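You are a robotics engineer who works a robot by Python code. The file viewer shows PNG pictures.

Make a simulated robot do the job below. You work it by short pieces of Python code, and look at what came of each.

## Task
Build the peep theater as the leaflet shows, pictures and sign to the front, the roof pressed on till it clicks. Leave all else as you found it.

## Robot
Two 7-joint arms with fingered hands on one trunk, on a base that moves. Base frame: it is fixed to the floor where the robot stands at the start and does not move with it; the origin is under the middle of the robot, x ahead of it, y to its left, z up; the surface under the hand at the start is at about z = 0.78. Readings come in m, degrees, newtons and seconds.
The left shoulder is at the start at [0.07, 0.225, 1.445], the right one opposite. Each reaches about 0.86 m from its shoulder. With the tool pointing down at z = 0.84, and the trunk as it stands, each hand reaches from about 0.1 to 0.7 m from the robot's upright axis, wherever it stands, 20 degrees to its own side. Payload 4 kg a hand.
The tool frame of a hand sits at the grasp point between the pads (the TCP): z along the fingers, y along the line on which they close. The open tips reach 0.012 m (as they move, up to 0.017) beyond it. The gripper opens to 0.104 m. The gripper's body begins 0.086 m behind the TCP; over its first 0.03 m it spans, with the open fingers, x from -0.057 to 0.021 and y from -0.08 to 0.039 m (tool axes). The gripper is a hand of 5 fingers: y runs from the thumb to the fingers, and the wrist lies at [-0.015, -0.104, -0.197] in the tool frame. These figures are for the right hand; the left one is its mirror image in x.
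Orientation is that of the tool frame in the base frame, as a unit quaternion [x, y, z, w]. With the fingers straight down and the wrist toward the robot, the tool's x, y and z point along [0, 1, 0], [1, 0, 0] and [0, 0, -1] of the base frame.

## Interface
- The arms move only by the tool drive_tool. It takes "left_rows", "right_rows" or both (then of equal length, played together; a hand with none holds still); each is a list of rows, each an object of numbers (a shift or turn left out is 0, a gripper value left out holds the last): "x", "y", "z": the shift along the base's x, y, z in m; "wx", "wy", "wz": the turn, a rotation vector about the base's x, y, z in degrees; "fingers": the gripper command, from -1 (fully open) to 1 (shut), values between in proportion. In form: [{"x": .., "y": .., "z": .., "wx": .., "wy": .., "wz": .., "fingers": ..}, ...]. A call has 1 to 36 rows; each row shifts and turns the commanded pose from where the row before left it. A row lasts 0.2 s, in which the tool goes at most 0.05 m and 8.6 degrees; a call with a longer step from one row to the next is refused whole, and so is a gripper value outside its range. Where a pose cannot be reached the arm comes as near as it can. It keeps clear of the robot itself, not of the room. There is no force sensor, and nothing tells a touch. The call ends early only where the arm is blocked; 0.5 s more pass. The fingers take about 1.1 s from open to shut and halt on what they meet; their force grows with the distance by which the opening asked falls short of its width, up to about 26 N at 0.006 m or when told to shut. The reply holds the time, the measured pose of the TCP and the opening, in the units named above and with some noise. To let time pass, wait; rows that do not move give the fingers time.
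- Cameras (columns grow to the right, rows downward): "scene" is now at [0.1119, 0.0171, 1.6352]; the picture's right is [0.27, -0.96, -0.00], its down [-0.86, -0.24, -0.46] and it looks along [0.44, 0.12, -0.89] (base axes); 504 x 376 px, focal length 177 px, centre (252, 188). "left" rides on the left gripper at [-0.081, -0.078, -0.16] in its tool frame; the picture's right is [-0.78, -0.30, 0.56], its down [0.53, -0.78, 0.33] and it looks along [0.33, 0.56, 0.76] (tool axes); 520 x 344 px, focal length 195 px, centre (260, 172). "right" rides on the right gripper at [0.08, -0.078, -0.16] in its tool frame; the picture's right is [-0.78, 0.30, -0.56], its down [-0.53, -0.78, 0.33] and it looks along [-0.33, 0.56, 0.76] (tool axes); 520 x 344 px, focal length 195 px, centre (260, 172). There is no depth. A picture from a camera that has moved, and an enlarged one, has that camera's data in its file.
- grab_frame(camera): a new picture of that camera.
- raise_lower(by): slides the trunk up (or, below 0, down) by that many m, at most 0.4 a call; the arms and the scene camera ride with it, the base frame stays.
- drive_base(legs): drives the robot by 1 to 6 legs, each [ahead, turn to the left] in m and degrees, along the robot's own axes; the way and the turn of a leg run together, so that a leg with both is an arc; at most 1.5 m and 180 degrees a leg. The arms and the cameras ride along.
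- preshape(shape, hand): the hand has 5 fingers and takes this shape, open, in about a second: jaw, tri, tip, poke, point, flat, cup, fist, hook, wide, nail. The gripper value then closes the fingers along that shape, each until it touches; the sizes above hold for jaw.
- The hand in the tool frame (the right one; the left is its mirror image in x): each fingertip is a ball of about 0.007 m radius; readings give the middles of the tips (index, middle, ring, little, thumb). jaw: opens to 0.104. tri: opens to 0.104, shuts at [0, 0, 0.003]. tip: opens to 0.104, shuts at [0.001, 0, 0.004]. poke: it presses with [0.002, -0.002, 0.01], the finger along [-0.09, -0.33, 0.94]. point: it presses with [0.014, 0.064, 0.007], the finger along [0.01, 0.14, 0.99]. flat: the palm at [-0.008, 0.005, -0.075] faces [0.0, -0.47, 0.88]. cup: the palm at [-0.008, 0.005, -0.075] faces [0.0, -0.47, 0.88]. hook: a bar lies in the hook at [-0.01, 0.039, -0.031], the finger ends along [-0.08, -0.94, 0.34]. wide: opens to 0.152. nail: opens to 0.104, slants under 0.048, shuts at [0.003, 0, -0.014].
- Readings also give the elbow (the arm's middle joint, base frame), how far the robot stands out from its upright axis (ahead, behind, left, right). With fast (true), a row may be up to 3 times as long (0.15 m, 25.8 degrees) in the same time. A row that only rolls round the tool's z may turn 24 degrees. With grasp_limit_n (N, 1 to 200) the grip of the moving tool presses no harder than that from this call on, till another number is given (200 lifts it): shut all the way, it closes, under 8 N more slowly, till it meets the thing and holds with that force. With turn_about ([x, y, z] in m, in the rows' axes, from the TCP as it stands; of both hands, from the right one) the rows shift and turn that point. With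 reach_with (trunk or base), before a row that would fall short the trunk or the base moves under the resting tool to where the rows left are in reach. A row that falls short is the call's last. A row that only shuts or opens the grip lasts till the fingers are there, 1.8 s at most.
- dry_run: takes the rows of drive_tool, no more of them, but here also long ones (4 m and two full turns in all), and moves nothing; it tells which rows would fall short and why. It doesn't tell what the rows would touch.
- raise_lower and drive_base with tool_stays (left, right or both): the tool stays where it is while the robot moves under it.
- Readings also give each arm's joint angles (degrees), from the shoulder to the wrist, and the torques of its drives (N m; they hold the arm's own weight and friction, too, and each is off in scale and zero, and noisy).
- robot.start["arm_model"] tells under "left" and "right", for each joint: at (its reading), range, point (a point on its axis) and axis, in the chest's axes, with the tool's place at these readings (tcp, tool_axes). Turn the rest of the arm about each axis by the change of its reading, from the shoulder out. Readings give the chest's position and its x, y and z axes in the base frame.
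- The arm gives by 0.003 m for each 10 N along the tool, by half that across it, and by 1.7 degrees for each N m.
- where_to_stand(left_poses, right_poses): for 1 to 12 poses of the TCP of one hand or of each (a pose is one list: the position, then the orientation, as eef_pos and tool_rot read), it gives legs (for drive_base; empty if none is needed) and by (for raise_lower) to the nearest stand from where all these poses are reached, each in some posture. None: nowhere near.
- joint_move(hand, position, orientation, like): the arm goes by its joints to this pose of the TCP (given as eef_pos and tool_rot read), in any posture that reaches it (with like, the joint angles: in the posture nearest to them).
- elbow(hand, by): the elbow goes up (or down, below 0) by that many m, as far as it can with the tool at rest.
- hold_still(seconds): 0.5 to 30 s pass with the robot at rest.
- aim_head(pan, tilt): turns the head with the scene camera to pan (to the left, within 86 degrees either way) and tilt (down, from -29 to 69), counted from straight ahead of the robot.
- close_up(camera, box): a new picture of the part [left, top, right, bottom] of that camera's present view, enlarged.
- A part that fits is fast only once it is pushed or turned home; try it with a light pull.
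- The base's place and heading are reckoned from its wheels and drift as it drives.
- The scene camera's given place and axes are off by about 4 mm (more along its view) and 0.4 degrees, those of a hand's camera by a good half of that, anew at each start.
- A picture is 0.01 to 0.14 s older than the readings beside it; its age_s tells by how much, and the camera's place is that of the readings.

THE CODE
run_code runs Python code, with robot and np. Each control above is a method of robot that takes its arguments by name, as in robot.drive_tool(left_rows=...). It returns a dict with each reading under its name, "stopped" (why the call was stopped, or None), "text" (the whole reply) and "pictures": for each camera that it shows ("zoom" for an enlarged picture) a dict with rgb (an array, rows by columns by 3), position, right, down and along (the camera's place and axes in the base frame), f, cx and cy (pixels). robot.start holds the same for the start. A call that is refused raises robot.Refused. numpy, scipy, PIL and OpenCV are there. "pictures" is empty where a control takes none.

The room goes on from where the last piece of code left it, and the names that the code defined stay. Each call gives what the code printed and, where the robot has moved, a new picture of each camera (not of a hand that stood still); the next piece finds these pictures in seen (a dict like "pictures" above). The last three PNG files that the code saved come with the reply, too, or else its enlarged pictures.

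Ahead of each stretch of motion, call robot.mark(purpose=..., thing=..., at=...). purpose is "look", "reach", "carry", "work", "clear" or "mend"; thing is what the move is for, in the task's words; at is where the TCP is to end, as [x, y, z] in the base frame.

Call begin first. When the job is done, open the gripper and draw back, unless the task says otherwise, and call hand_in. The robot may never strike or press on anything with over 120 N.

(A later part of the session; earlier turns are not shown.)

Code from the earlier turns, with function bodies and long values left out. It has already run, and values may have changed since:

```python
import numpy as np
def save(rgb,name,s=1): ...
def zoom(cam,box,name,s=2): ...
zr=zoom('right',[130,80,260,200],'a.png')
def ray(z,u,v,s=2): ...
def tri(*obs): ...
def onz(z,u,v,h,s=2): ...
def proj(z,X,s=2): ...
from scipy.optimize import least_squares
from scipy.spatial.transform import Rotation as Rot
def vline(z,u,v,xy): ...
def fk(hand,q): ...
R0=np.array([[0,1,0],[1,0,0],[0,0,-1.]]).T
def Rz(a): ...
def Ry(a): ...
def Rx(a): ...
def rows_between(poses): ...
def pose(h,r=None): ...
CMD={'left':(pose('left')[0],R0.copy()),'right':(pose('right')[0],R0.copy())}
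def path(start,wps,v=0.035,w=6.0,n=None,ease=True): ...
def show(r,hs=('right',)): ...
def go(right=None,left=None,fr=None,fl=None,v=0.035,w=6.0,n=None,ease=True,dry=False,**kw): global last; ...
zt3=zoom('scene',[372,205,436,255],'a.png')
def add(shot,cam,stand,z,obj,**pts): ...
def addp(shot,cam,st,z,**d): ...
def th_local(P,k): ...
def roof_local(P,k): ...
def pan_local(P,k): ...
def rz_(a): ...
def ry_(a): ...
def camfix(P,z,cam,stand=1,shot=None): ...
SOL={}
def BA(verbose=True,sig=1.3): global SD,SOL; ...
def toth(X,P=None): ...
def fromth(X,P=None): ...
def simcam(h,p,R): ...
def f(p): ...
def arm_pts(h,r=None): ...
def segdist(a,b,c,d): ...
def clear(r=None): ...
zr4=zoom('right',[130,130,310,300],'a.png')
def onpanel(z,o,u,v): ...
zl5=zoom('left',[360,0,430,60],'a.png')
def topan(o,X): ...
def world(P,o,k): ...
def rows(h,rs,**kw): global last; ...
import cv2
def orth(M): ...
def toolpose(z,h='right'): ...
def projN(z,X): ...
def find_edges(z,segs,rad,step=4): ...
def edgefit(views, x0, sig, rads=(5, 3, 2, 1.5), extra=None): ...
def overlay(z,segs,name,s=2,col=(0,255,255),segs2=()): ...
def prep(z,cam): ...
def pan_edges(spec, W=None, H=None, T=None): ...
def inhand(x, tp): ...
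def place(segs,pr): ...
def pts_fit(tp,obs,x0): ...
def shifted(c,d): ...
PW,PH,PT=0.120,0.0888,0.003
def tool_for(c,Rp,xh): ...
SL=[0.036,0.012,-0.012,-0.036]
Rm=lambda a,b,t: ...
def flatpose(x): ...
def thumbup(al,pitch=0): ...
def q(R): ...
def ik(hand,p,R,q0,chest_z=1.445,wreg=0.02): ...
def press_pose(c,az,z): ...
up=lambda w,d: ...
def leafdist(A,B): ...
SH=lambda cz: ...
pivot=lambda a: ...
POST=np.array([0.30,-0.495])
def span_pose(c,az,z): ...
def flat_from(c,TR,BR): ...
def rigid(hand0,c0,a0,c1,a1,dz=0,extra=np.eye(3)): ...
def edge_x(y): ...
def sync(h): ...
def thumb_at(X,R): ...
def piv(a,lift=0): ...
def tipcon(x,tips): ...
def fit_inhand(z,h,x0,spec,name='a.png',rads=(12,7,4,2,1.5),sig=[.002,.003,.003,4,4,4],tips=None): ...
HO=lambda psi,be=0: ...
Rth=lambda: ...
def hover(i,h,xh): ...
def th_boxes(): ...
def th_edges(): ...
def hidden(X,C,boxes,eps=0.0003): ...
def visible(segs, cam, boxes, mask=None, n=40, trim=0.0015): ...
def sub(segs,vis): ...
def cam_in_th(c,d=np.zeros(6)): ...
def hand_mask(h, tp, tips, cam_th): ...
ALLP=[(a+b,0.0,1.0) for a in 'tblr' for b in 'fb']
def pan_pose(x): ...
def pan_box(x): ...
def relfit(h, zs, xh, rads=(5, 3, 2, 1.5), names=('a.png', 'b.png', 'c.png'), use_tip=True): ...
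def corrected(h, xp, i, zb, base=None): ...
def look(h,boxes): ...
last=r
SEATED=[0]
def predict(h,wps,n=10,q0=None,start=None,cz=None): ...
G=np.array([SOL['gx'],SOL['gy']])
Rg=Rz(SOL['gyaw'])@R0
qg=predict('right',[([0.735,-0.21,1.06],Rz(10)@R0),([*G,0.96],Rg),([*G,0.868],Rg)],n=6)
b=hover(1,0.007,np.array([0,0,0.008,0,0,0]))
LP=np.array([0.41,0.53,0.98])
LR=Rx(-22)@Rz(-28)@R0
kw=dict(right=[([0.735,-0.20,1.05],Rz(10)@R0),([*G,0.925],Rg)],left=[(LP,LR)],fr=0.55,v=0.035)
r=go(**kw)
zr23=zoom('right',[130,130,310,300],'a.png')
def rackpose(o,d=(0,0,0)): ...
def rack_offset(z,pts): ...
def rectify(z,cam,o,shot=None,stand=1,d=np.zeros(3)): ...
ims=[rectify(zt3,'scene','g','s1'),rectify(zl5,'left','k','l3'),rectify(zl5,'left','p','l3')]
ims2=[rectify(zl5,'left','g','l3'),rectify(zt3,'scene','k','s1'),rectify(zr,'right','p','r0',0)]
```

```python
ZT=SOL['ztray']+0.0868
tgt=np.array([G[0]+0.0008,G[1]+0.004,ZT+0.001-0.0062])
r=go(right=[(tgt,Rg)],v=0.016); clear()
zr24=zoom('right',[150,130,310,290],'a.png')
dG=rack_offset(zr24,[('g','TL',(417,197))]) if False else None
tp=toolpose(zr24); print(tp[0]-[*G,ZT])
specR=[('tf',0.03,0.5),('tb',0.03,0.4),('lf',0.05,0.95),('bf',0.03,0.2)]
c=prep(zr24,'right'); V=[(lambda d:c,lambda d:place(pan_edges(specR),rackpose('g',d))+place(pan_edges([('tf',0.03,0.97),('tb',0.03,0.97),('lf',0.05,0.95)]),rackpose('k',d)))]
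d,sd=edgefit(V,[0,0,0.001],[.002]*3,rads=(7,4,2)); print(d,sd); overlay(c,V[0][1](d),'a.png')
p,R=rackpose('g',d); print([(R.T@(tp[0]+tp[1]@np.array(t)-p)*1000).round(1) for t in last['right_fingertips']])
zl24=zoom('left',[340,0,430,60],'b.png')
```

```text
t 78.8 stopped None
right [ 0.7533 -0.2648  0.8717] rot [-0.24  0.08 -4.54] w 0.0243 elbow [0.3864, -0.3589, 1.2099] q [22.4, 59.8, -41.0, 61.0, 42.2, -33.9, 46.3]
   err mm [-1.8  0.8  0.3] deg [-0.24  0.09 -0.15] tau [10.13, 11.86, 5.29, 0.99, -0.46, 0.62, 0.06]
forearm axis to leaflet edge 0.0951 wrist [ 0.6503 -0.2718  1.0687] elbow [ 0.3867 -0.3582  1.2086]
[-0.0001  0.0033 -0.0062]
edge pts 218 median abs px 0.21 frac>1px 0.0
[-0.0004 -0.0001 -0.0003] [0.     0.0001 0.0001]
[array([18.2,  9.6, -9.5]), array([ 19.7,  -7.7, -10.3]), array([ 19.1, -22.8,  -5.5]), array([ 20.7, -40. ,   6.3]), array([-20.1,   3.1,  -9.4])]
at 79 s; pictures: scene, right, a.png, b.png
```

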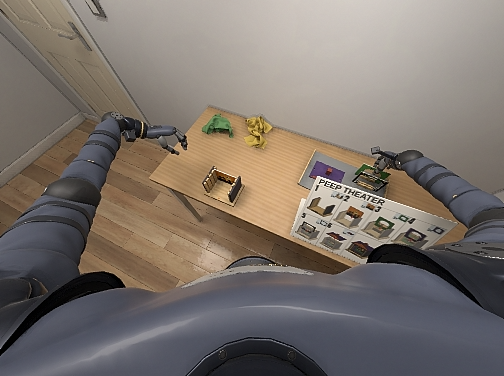

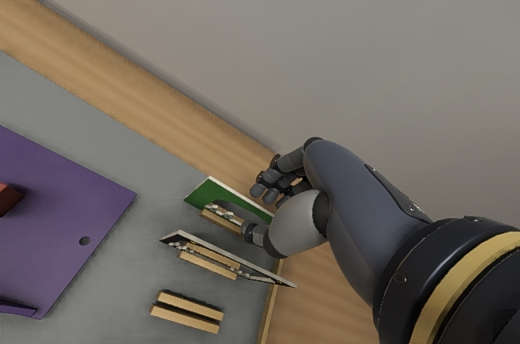

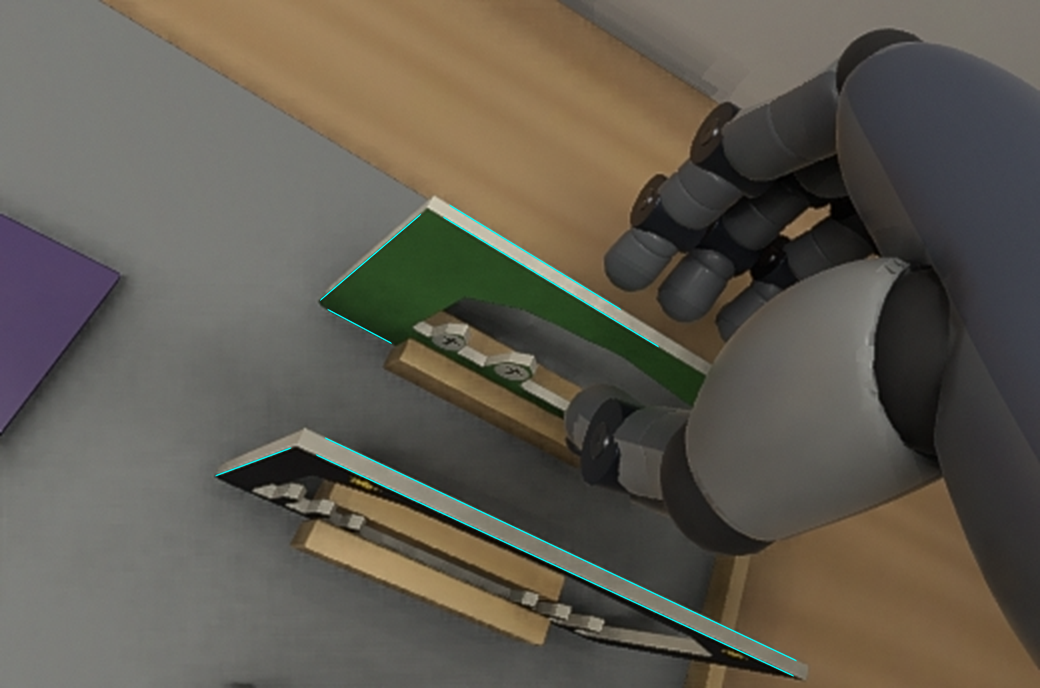

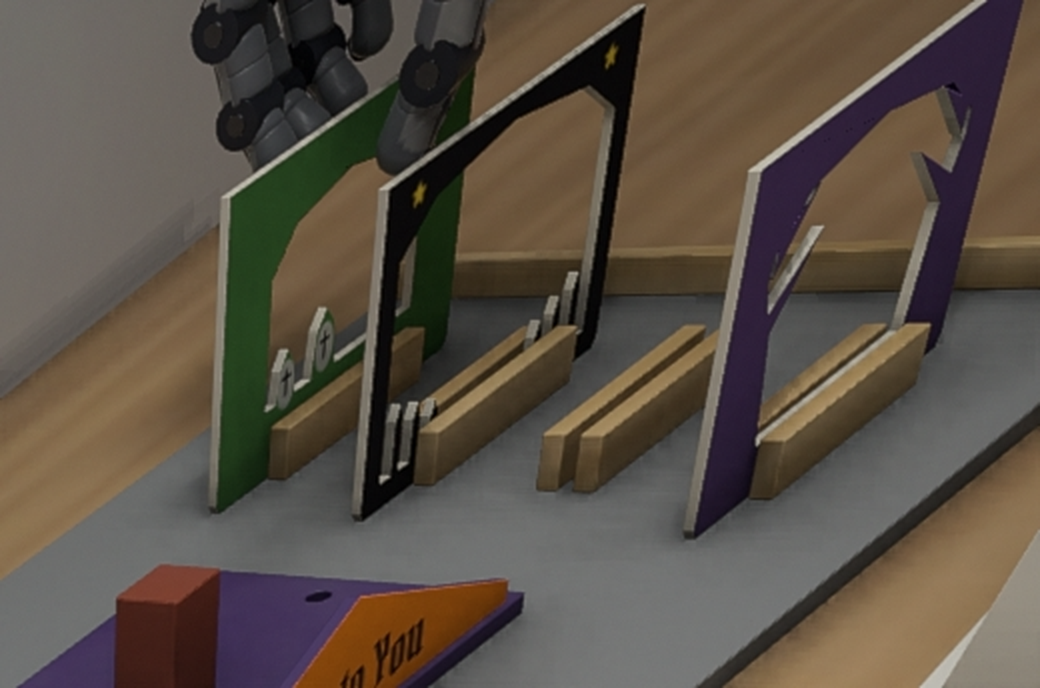

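```python
r=rows('right',[{'x':0.0015,'fingers':0.75},{'fingers':0.97}],grasp_limit_n=4)
zr25=zoom('right',[150,130,310,290],'a.png'); zl25=zoom('left',[340,0,430,60],'b.png')
specR=[('tf',0.03,0.55),('tb',0.03,0.4),('lf',0.05,0.95),('bf',0.03,0.2),('bf',0.85,0.97),('rf',0.75,0.95)]
XH,_=fit_inhand(zr25,'right',[-0.001,-0.003,0.006,0,0,0],specR,'a.png')
```

```text
t 80.6 stopped None
right [ 0.7551 -0.265   0.8698] rot [-0.32  0.   -4.54] w 0.0001 elbow [0.3861, -0.3539, 1.2103] q [22.7, 59.6, -41.0, 60.6, 42.2, -33.9, 46.0]
   err mm [-1.5  0.6 -1.6] deg [-0.32  0.01 -0.15] tau [10.1, 12.25, 4.85, 1.28, -0.27, 0.51, 0.06]
tips [[0.0065, 0.006, 0.0041], [-0.0109, 0.0063, 0.0033], [-0.0275, 0.0047, 0.0001], [-0.0428, 0.002, -0.012], [0.0, -0.0088, 0.0029]]
edge pts 88 median abs px 0.15 frac>1px 0.0
in hand [-1.2 -4.   5.8] [ 0.23 -0.15 -1.  ] sd [0.2 0.1 0.4] [0.13 0.08 0.09] tipcon [0.3018]
at 81 s; pictures: scene, right, b.png, a.png
```

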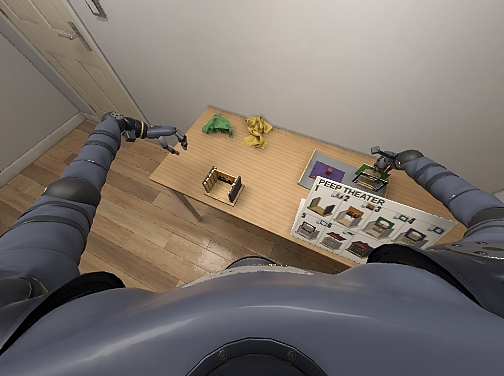

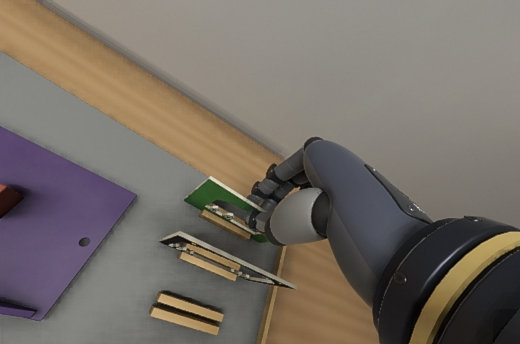

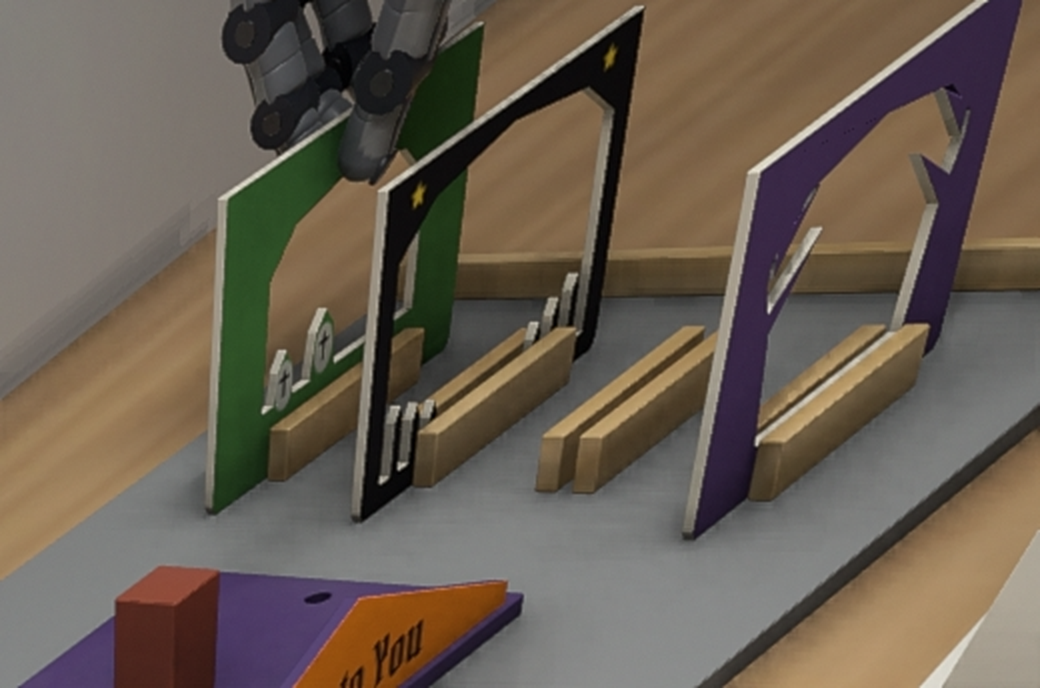

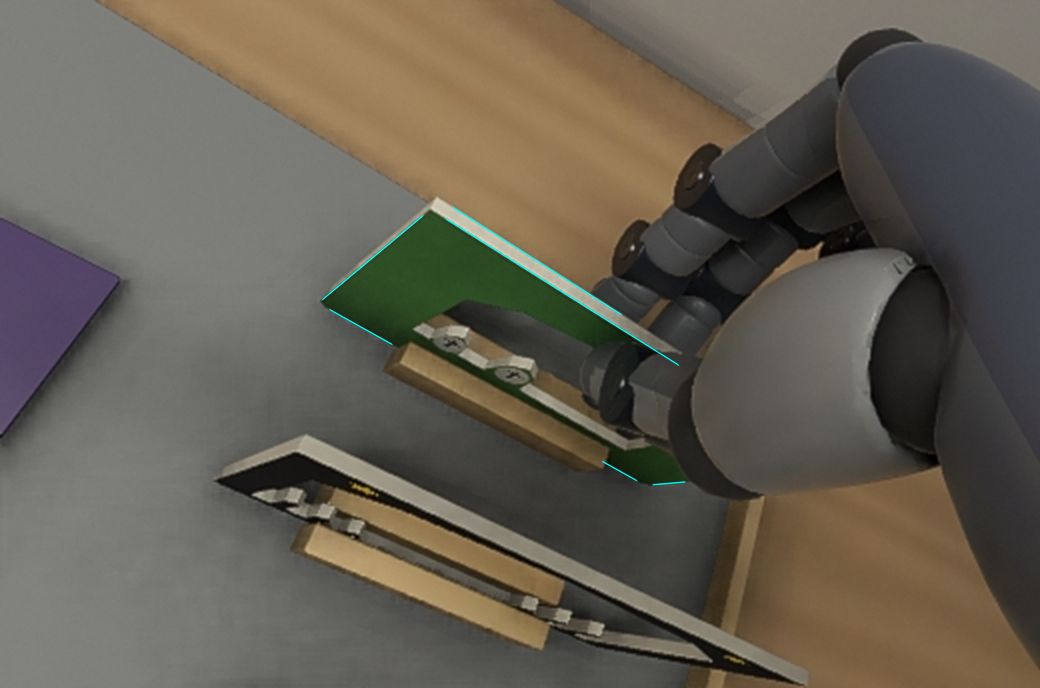

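```python
robot.mark(purpose='carry',thing='green picture panel',at=[0.409,0.346,0.885])
r=rows('right',[{'z':0.005},{'z':0.01},{'z':0.016},{'z':0.02},{'z':0.018},{'z':0.008}])
specR=[('tf',0.03,0.55),('tb',0.03,0.4),('lf',0.05,0.95),('bf',0.03,0.97),('rf',0.75,0.95)]
zr26=zoom('right',[150,130,310,290],'a.png')
XH,_=fit_inhand(zr26,'right',XH,specR,'a.png')
```

```text
t 82.2 stopped None
right [ 0.7536 -0.2666  0.9466] rot [-0.32  0.   -4.62] w 0.0001 elbow [0.3821, -0.3901, 1.2507] q [21.8, 68.9, -38.1, 73.6, 46.0, -42.0, 48.3]
   err mm [-3.  -1.  -1.8] deg [-0.32  0.01 -0.23] tau [9.89, 12.81, 5.9, 0.8, -0.33, 0.5, -0.01]
tips [[0.0065, 0.006, 0.0041], [-0.0113, 0.005, 0.0039], [-0.0281, 0.0037, -0.0004], [-0.0428, 0.002, -0.012], [0.0016, -0.0098, 0.0031]]
edge pts 122 median abs px 0.12 frac>1px 0.02
in hand [-2.  -3.4  8. ] [ 0.27  0.49 -5.98] sd [0.2 0.1 0.4] [0.16 0.06 0.1 ] tipcon [-0.6178]
at 82 s; pictures: scene, right, a.png
```

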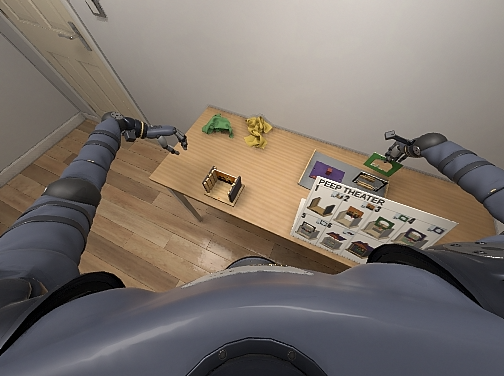

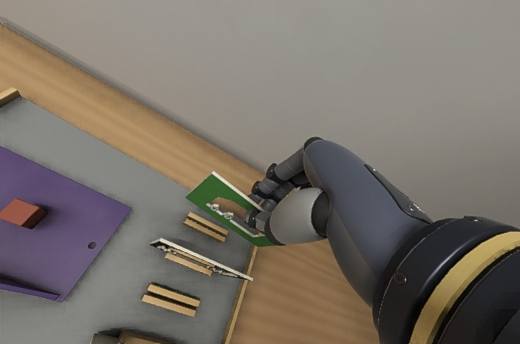

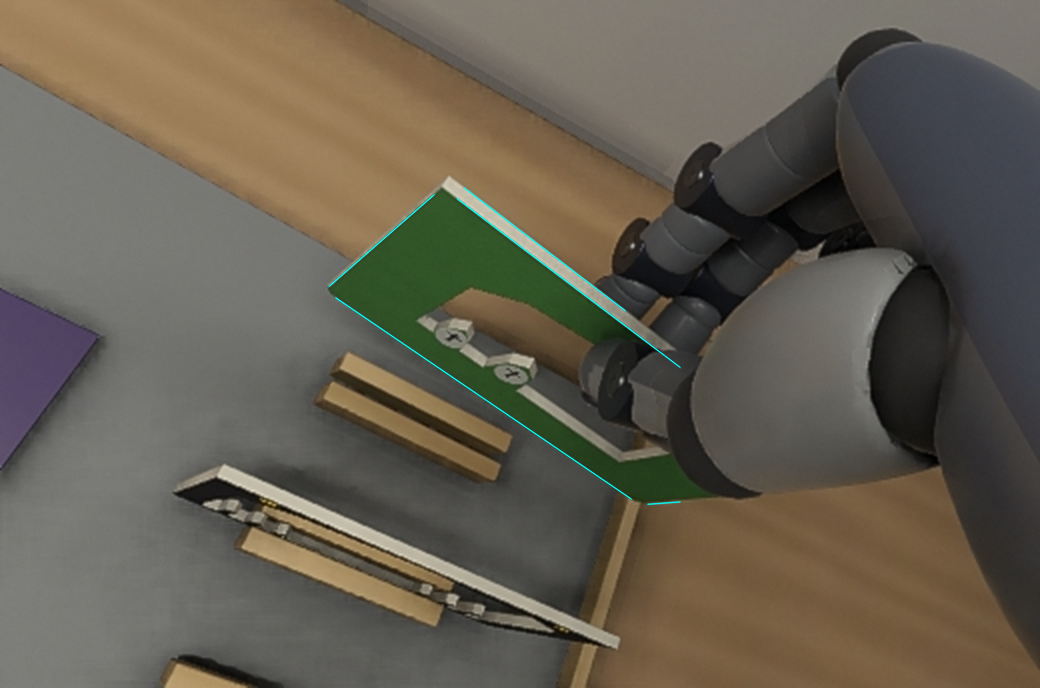

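```python
a=hover(1,0.02,XH); Rc=CMD['right'][1]
kw=dict(right=[([0.735,-0.10,0.965],Rm(Rc,a[1],0.3)),([0.67,0.07,0.98],Rm(Rc,a[1],0.6)),([0.56,0.21,0.99],Rm(Rc,a[1],0.85))],v=0.036)
predict('right',kw['right'],n=5)
r=go(**kw); clear(); print(r['right_fingertips'])
zr27=zoom('right',[150,130,310,290],'a.png')
XH,_=fit_inhand(zr27,'right',XH,specR,'a.png')
```

```text
[ 0.746 -0.16   0.959] [ 28.  61. -40.  81.  35. -54.  55.] 0.0 E [ 0.4  -0.35  1.22] fore 0.146 upper 0.196 post 0.172
[ 0.724 -0.058  0.969] [ 34.  51. -43.  86.  27. -65.  60.] 0.0 E [ 0.42 -0.31  1.19] fore 0.136 upper 0.163 post 0.222
[0.685 0.041 0.978] [ 38.  41. -47.  89.  20. -76.  65.] 0.0 E [ 0.43 -0.25  1.17] fore 0.125 upper 0.136 post 0.278
[0.632 0.13  0.985] [ 42.  30. -51.  90.  14. -84.  70.] 0.0 E [ 0.43 -0.18  1.15] fore 0.116 upper 0.119 post 0.336
[0.56 0.21 0.99] [ 43.  18. -57.  90.   8. -92.  75.] 0.0 E [ 0.41 -0.12  1.14] fore 0.114 upper 0.114 post 0.393
t 86.3 stopped None
right [0.5587 0.2103 0.9917] rot [-0.32 -0.81  4.94] w 0.0001 elbow [0.4139, -0.1194, 1.1429] q [43.4, 18.0, -57.1, 90.9, 8.3, -93.3, 75.3]
   err mm [-1.3  0.3  1.7] deg [-0.08 -0.39 -0.39] tau [15.03, -0.39, 4.59, 4.42, -0.87, 0.15, 0.04]
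forearm axis to leaflet edge 0.1139 wrist [0.4522 0.1871 1.1886] elbow [ 0.4132 -0.1175  1.1419]
[[0.0065, 0.006, 0.0041], [-0.0113, 0.005, 0.0039], [-0.0281, 0.0037, -0.0004], [-0.0428, 0.002, -0.012], [-0.0003, -0.0091, 0.0036]]
edge pts 121 median abs px 0.1 frac>1px 0.0
in hand [-1.6 -3.6  7.1] [ 0.12  0.82 -6.18] sd [0.2 0.1 0.3] [0.15 0.06 0.09] tipcon [-0.3413]
at 86 s; pictures: scene, right, a.png
```

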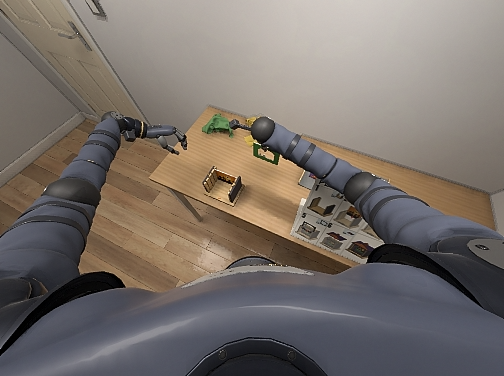

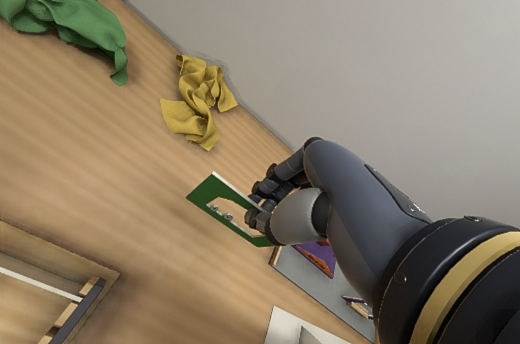

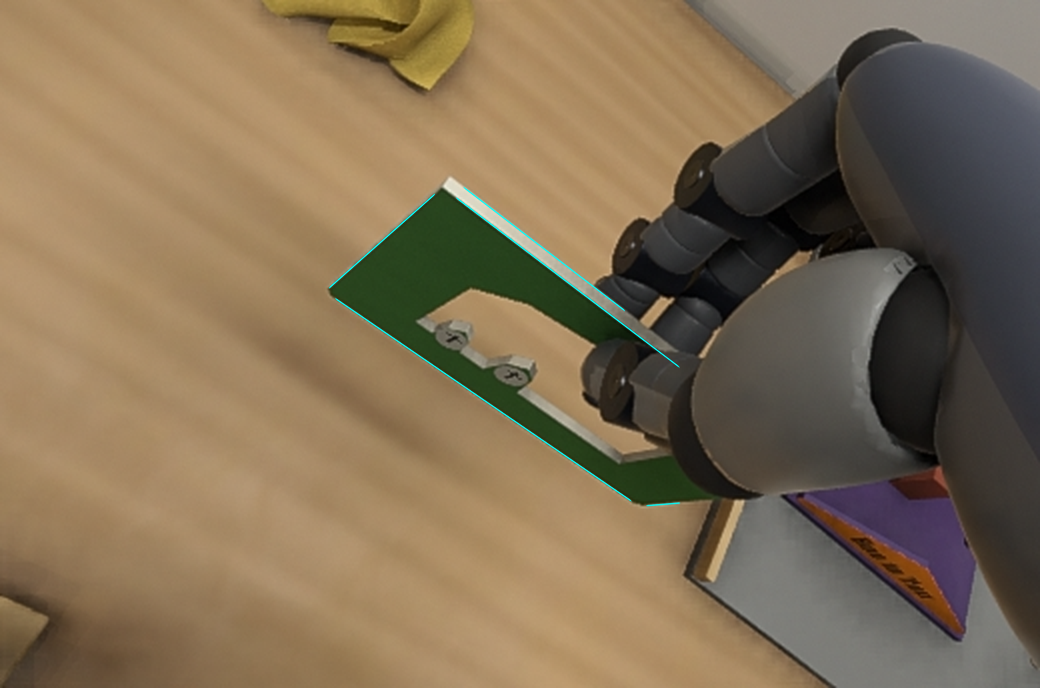

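```python
a=hover(1,0.02,XH); b=hover(1,0.007,XH)
r=go(right=[(a[0]+[0.04,-0.03,0.002],a[1]),(a[0]+[0.004,-0.003,-0.003],a[1]),b],v=0.028); clear()
BXR=[('right',[110,150,300,344]),('left',[310,70,460,250]),('scene',[185,145,257,210])]
zs=look('right',BXR)
XP,XH=relfit('right',zs[:2],XH); save(zs[2][1]['rgb'],'c.png',2)
```

```text
t 89.3 stopped None
right [0.4092 0.3491 0.9732] rot [-0.08 -1.05  7.22] w 0.0001 elbow [0.3655, 0.0165, 1.1595] q [50.3, -6.0, -76.2, 74.5, 8.9, -97.7, 93.0]
   err mm [-1.4 -0.6 -0.3] deg [ 0.04 -0.23 -0.03] tau [14.75, -5.2, 4.15, 4.3, -0.95, -0.06, 0.04]
forearm axis to leaflet edge 0.1592 wrist [0.3033 0.3207 1.1698] elbow [0.3657 0.0164 1.1619]
edge pts 181 median abs px 0.21 frac>1px 0.06
edge pts 192 median abs px 0.36 frac>1px 0.05
edge pts 606 median abs px 0.27 frac>1px 0.06
 cam right [0.4 0.7 0.2] [-0.43 -0.05  0.09]
 cam left [ 0.   0.3 -0.4] [ 0.01  0.17 -0.16]
panel top [ 11.5   0.  184.8] rot [-0.24  0.03 -0.17] sd [0.28 0.19 0.31] [0.14 0.12 0.09]
bottom L [11.7 59.6 95.7] R [ 11.3 -60.4  96.2] in hand [-1.1 -4.1  6. ] [ 0.25  1.18 -6.26] tipcon [-3.1]
at 89 s; pictures: scene, right, a.png, b.png, c.png
```

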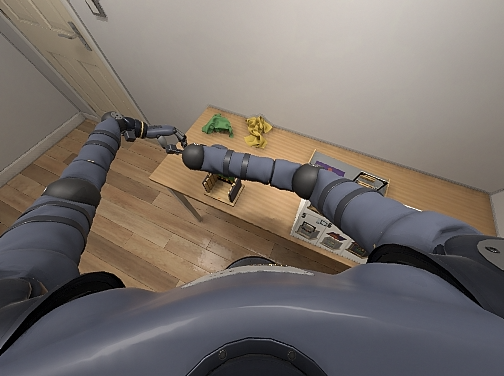

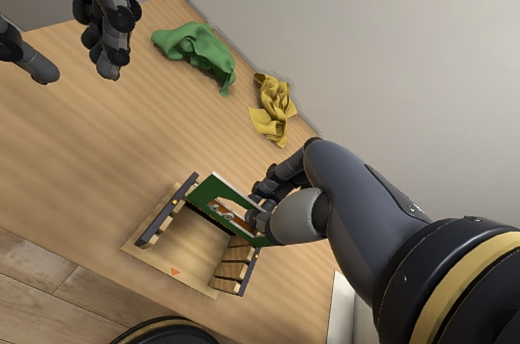

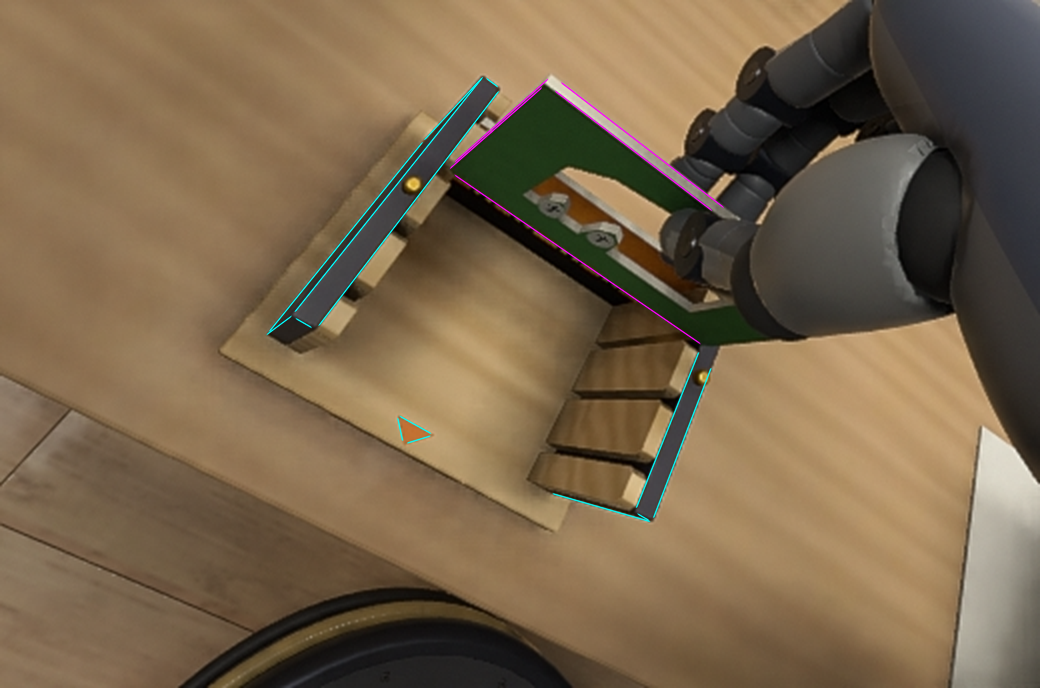

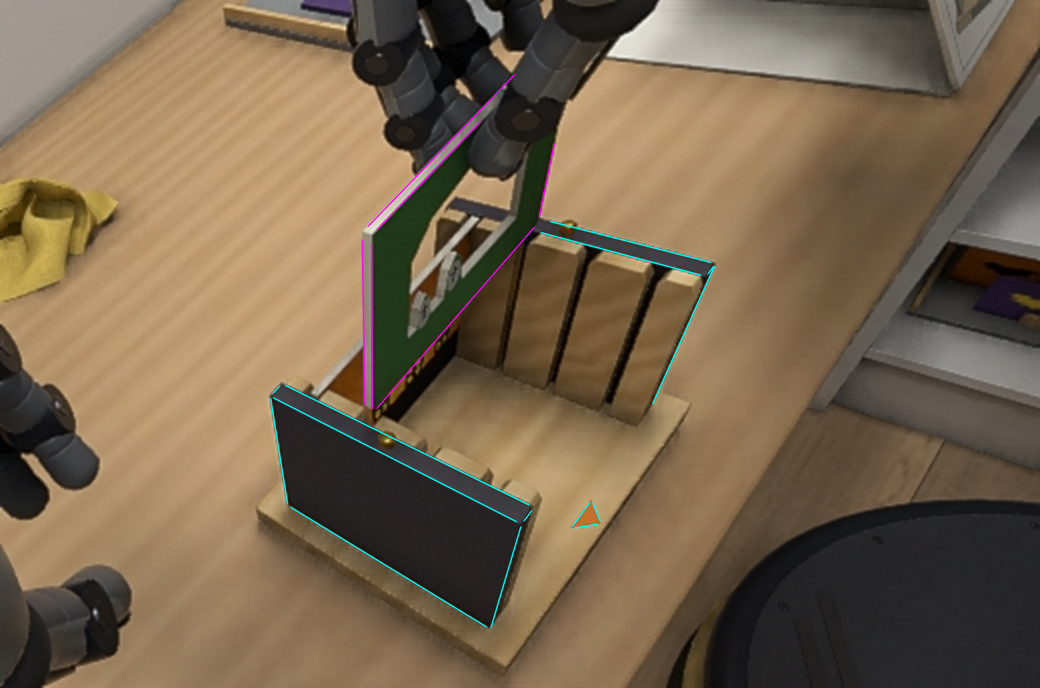

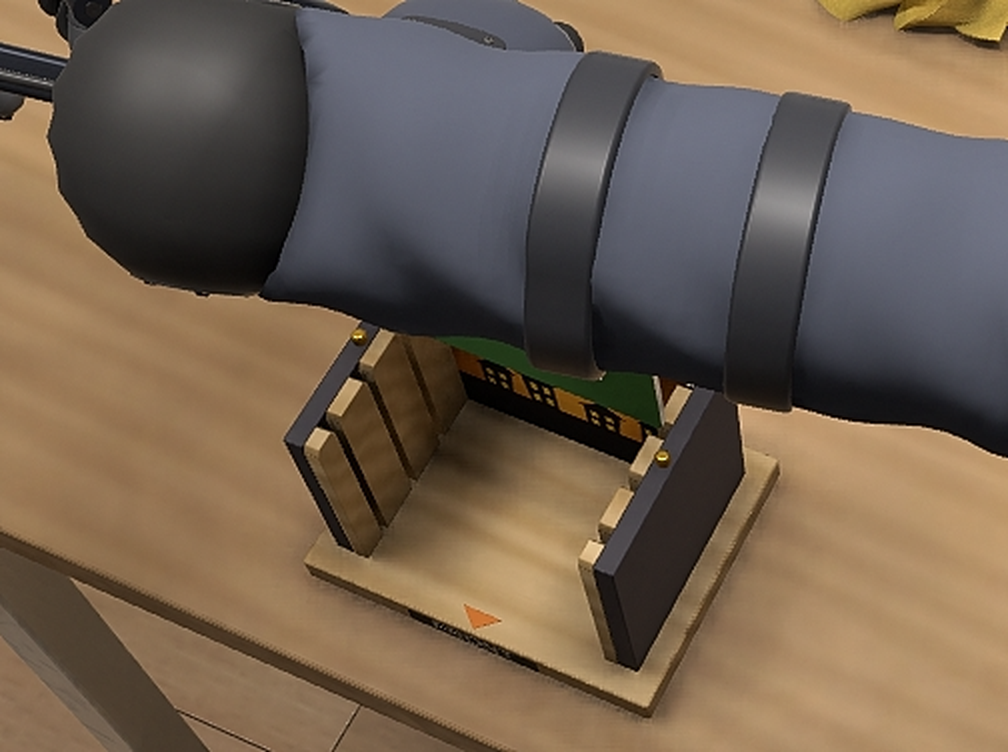

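```python
a=corrected('right',XP,1,0.0905); b=corrected('right',XP,1,0.076)
r=go(right=[a,b],v=0.005)
XP,XH=relfit('right',look('right',BXR[:2]),XH)
```

```text
t 90.8 stopped None
right [0.4085 0.3497 0.9531] rot [-0.08 -1.05  7.22] w 0.0001 elbow [0.3782, 0.0199, 1.1782] q [54.5, -5.4, -84.6, 71.9, 16.3, -93.7, 99.6]
   err mm [-2.6 -0.  -0.5] deg [-0.2  -0.2  -0.21] tau [15.05, -3.97, 4.64, 3.36, -0.94, -0.06, 0.01]
edge pts 190 median abs px 0.22 frac>1px 0.03
edge pts 193 median abs px 0.31 frac>1px 0.07
edge pts 571 median abs px 0.29 frac>1px 0.08
 cam right [-0.2  1.5  0. ] [-0.46 -0.29  0.01]
 cam left [ 0.8  0.1 -0.7] [ 0.04  1.07 -0.68]
panel top [ 11.3  -0.  164.5] rot [-0.41 -0.29  0.03] sd [0.31 0.2  0.48] [0.21 0.13 0.13]
bottom L [11.7 59.4 75.3] R [ 11.8 -60.6  76.1] in hand [-1.4 -3.9  6.8] [ 0.14  1.24 -6.07] tipcon [-1.2]
at 91 s; pictures: scene, right, a.png, b.png
```

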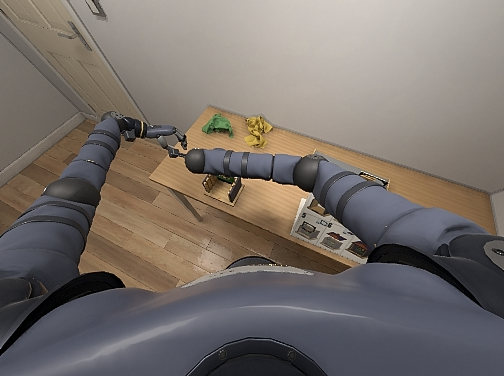

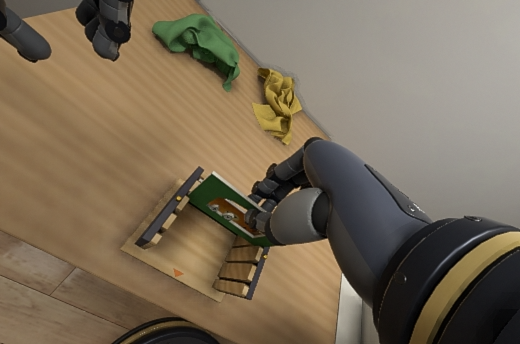

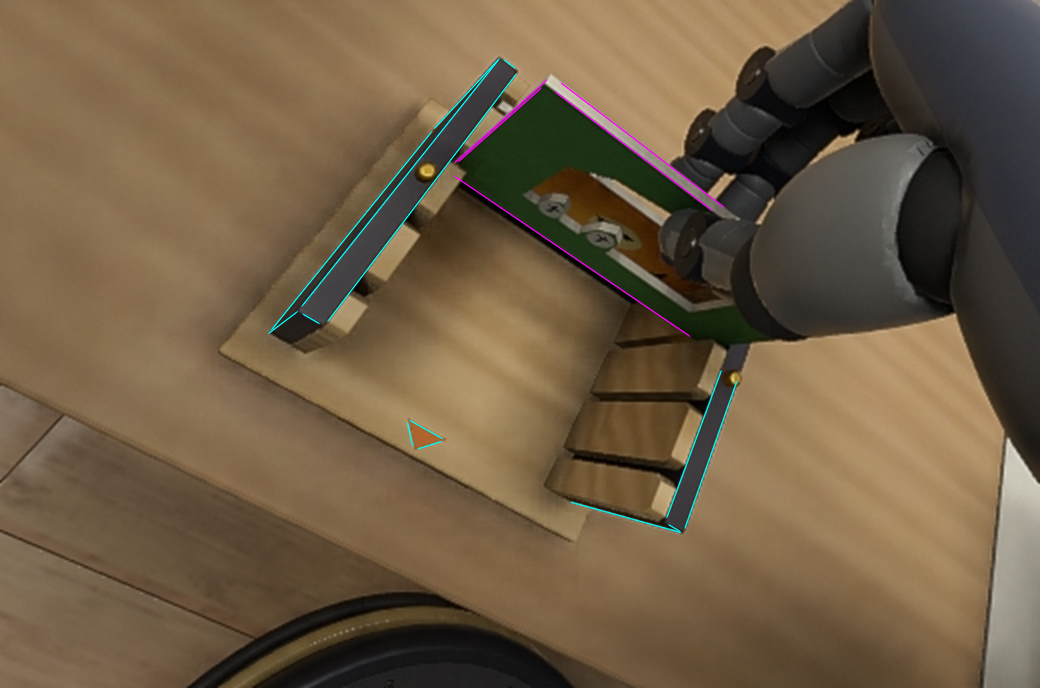

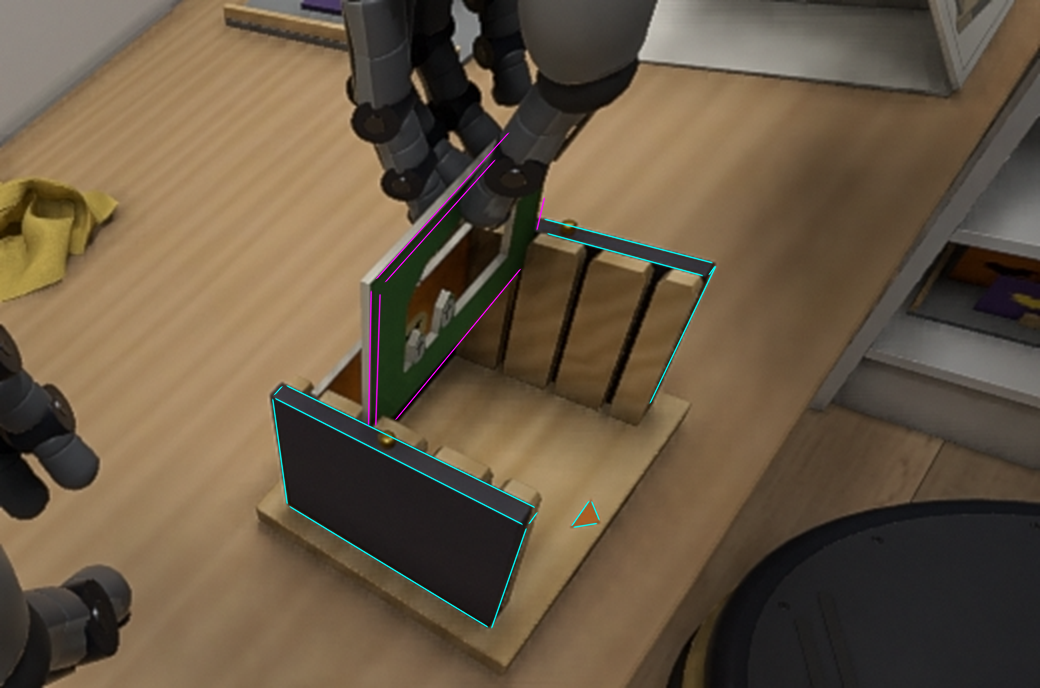

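```python
def relfit(h,zs,xh,rads=(5,3,2,1.5),names=('a.png','b.png','c.png'),xinit=None):
    tp=toolpose(zs[0][1],h); tips=last[h+'_fingertips']
    c,Rp=inhand(xh,tp); x0=np.r_[toth(c),Rot.from_matrix(Rth().T@Rp).as_rotvec(degrees=True)]
    cams=[prep(z,n) for n,z in zs]; TE=th_edges(); PE=pan_edges(ALLP)
    boxes=th_boxes()+[pan_box([SL[i],0,PH,0,0,0]) for i in SEATED]
    VT=[];VP=[];D0=[]
    for k,cm in enumerate(cams):
        ct=cam_in_th(cm); m=hand_mask(h,tp,tips,ct)
        vt=visible(TE,ct,boxes+[pan_box(x0)],m); VT.append(sub(TE,vt))
        d,_=edgefit([(lambda d,cm=cm:cam_in_th(cm,d),lambda d,k=k:VT[k])],np.zeros(6),[.001]*3+[.1]*3,rads=(4,2.5,1.5),extra=lambda d:np.repeat(np.r_[d[:3]/.001,d[3:]/.1],4)); D0.append(d)
        VP.append(visible(place(PE,pan_pose(x0)),ct,boxes+[pan_box(x0)],m,trim=0.003))
    ctr=np.array([0,0,0.07])
    V=[(lambda x,k=k:cam_in_th(cams[k],x[6+6*k:12+6*k]),lambda x,k=k:VT[k]+sub(place(PE,pan_pose(x)),VP[k])) for k in range(len(cams))]
    def to_hand(x):
        d=x[6:12]; D=Rot.from_rotvec(d[3:],degrees=True).as_matrix()
        ph=ctr+D@(toth(tp[0])-ctr)+d[:3]; Hh=D@Rth().T@tp[1]@R0.T; c,Rp=pan_pose(x)
        return np.r_[Hh.T@(c-ph),Rot.from_matrix(Hh.T@Rp).as_rotvec(degrees=True)]
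    def extra(x):
        e=[np.concatenate([x[6+6*k:9+6*k]/0.001,x[9+6*k:12+6*k]/0.12]) for k in range(len(cams))]
        return np.concatenate(e+e+[tipcon(to_hand(x),tips)/2])
    D=Rot.from_rotvec(D0[0][3:],degrees=True).as_matrix()
    x0=np.r_[ctr+D@(x0[:3]-ctr)+D0[0][:3],Rot.from_matrix(D@pan_pose(x0)[1]).as_rotvec(degrees=True)]
    best=None
    import io,contextlib
    for off in ([0,0,0],[0.0012,-0.0012,-0.0022],[-0.0012,0.0012,0.0022]):
        with contextlib.redirect_stdout(io.StringIO()):
            x,sd=edgefit(V,np.r_[x0[:3]+off,x0[3:],np.concatenate(D0)],[.003]*3+[3]*3+([.003]*3+[.5]*3)*len(cams),rads=rads,extra=extra)
        sc=0
        for cf,sf in V:
            cc=cf(x); S=np.array(sf(x))
            for i,t,qq,n in find_edges(cc,S,2): sc+=np.exp(-0.5*(((projN(cc,S[i,0]+(S[i,1]-S[i,0])*t)[0]-qq)@n)/0.5)**2)
        print(' score',round(sc),(x[:3]*1000).round(1),x[3:6].round(2))
        if best is None or sc>best[0]: best=(sc,x,sd)
    _,x,sd=best
    for k in range(len(cams)):
        print(' cam',zs[k][0],(x[6+6*k:9+6*k]*1000).round(1),x[9+6*k:12+6*k].round(2))
        if names and k<len(names): overlay(V[k][0](x),VT[k],names[k],segs2=sub(place(PE,pan_pose(x)),VP[k]))
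    c,Rp=pan_pose(x); xh=to_hand(x)
    print('panel top',(c*1000).round(1),'rot',x[3:6].round(2),'sd',(sd[:3]*1000).round(2),sd[3:6].round(2))
    print('bottom L',((c+Rp@[0,PW/2,-PH])*1000).round(1),'R',((c+Rp@[0,-PW/2,-PH])*1000).round(1),'in hand',(xh[:3]*1000).round(1),xh[3:].round(2),'tipcon',tipcon(xh,tips).round(1))
    return x[:6],xh
XP,XH=relfit('right',look('right',BXR[:2]),XH)
```

```text
edge pts 190 median abs px 0.24 frac>1px 0.03
edge pts 184 median abs px 0.26 frac>1px 0.03
 score 483 [ 12.1  -0.1 163.7] [-0.34  0.09 -0.1 ]
 score 483 [ 12.1  -0.1 163.6] [-0.33  0.11 -0.08]
 score 483 [ 12.2  -0.2 163.6] [-0.3   0.13 -0.04]
 cam right [-0.1  1.5 -0.1] [-0.41 -0.05  0.  ]
 cam left [-0.2  0.3 -0.2] [0.02 0.06 0.  ]
panel top [ 12.1  -0.1 163.6] rot [-0.33  0.11 -0.08] sd [0.25 0.2  0.39] [0.19 0.09 0.11]
bottom L [12.  59.3 74.5] R [ 11.9 -60.6  75.1] in hand [-1.1 -4.   6. ] [ 0.18  1.4  -6.16] tipcon [-3.1]
at 91 s; pictures: a.png, b.png
```

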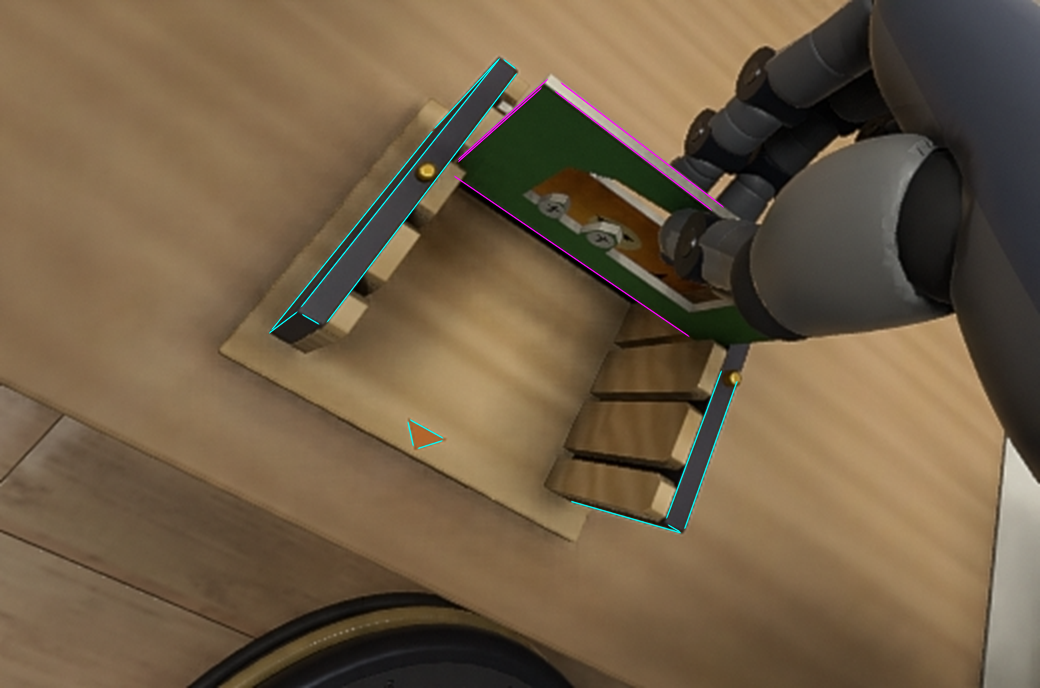

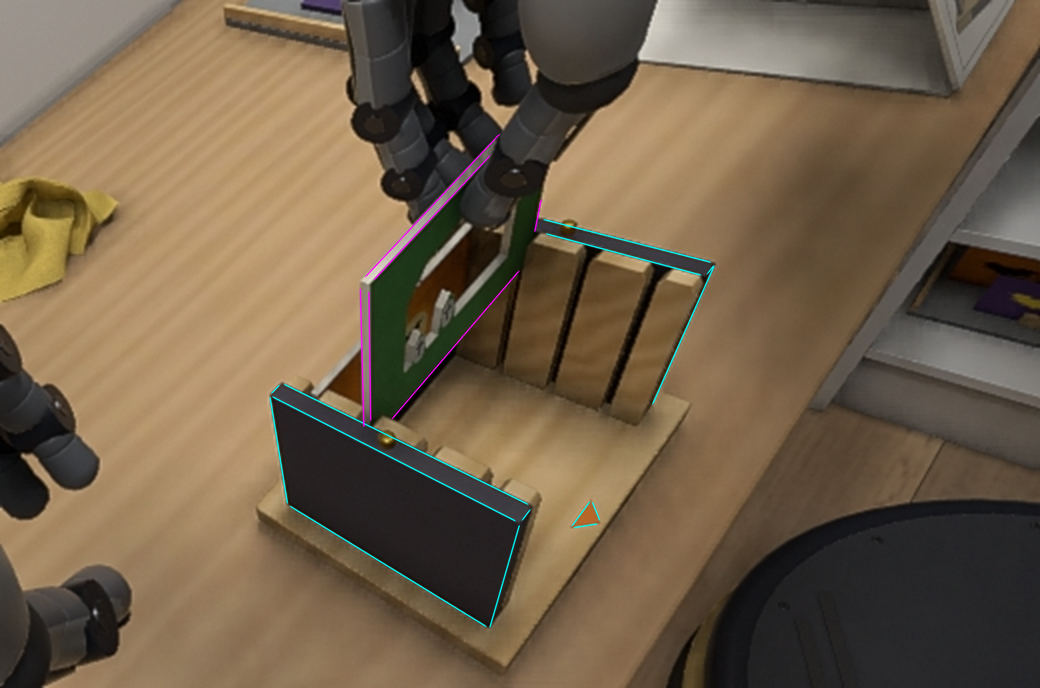

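```python
p,R=CMD['right']; kw=dict(right=[(p+[0,0,-0.0715],R)],v=0.012)
d=robot.dry_run(right_rows=[{'z':-0.036},{'z':-0.036}]); print(d['text'])
if 'every row' in d['text']:
    r=go(**kw); clear()
    zs=look('right',[('right',[110,130,330,344]),('left',[310,90,460,250])])
    XP,XH=relfit('right',zs,XH); save(zs[1][1]['rgb'],'c.png',2)
```

```text
every row is in reach
right fingertips at the last pose, as now bent (base frame): [[0.414, 0.356, 0.877], [0.415, 0.339, 0.877], [0.417, 0.322, 0.881], [0.416, 0.307, 0.893], [0.4, 0.348, 0.877]]
t 92.7 stopped None
right [0.41   0.3485 0.8858] rot [-0.16 -1.78  7.22] w 0.0001 elbow [0.3538, 0.0267, 1.1571] q [49.9, -8.5, -88.1, 60.2, 12.6, -83.9, 101.8]
   err mm [-1.1 -1.2  3.7] deg [-0.23 -0.93 -0.21] tau [9.81, -4.95, 2.29, 2.1, 0.58, 0.29, 0.04]
forearm axis to leaflet edge 0.1683 wrist [0.3007 0.3218 1.0803] elbow [0.3514 0.0254 1.1581]
edge pts 205 median abs px 0.22 frac>1px 0.04
edge pts 180 median abs px 0.25 frac>1px 0.04
 score 411 [11.1  0.3 97.4] [-0.96 -0.74 -0.04]
 score 412 [11.2  0.2 97.3] [-0.86 -0.72  0.01]
 score 412 [10.9  0.7 97.7] [-0.59 -0.77  0.14]
 cam right [-0.1  1.3 -2. ] [-0.28 -0.15  0.04]
 cam left [ 0.3 -0.1 -0.5] [-0.   -0.02  0.04]
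panel top [10.9  0.7 97.7] rot [-0.59 -0.77  0.14] sd [0.36 0.23 0.76] [0.84 0.11 0.34]
bottom L [12.  59.8  8.3] R [ 12.3 -60.2   9.5] in hand [-1.5 -3.4  7. ] [-0.24  1.01 -5.97] tipcon [-0.8]
at 93 s; pictures: scene, right, a.png, b.png, c.png
```

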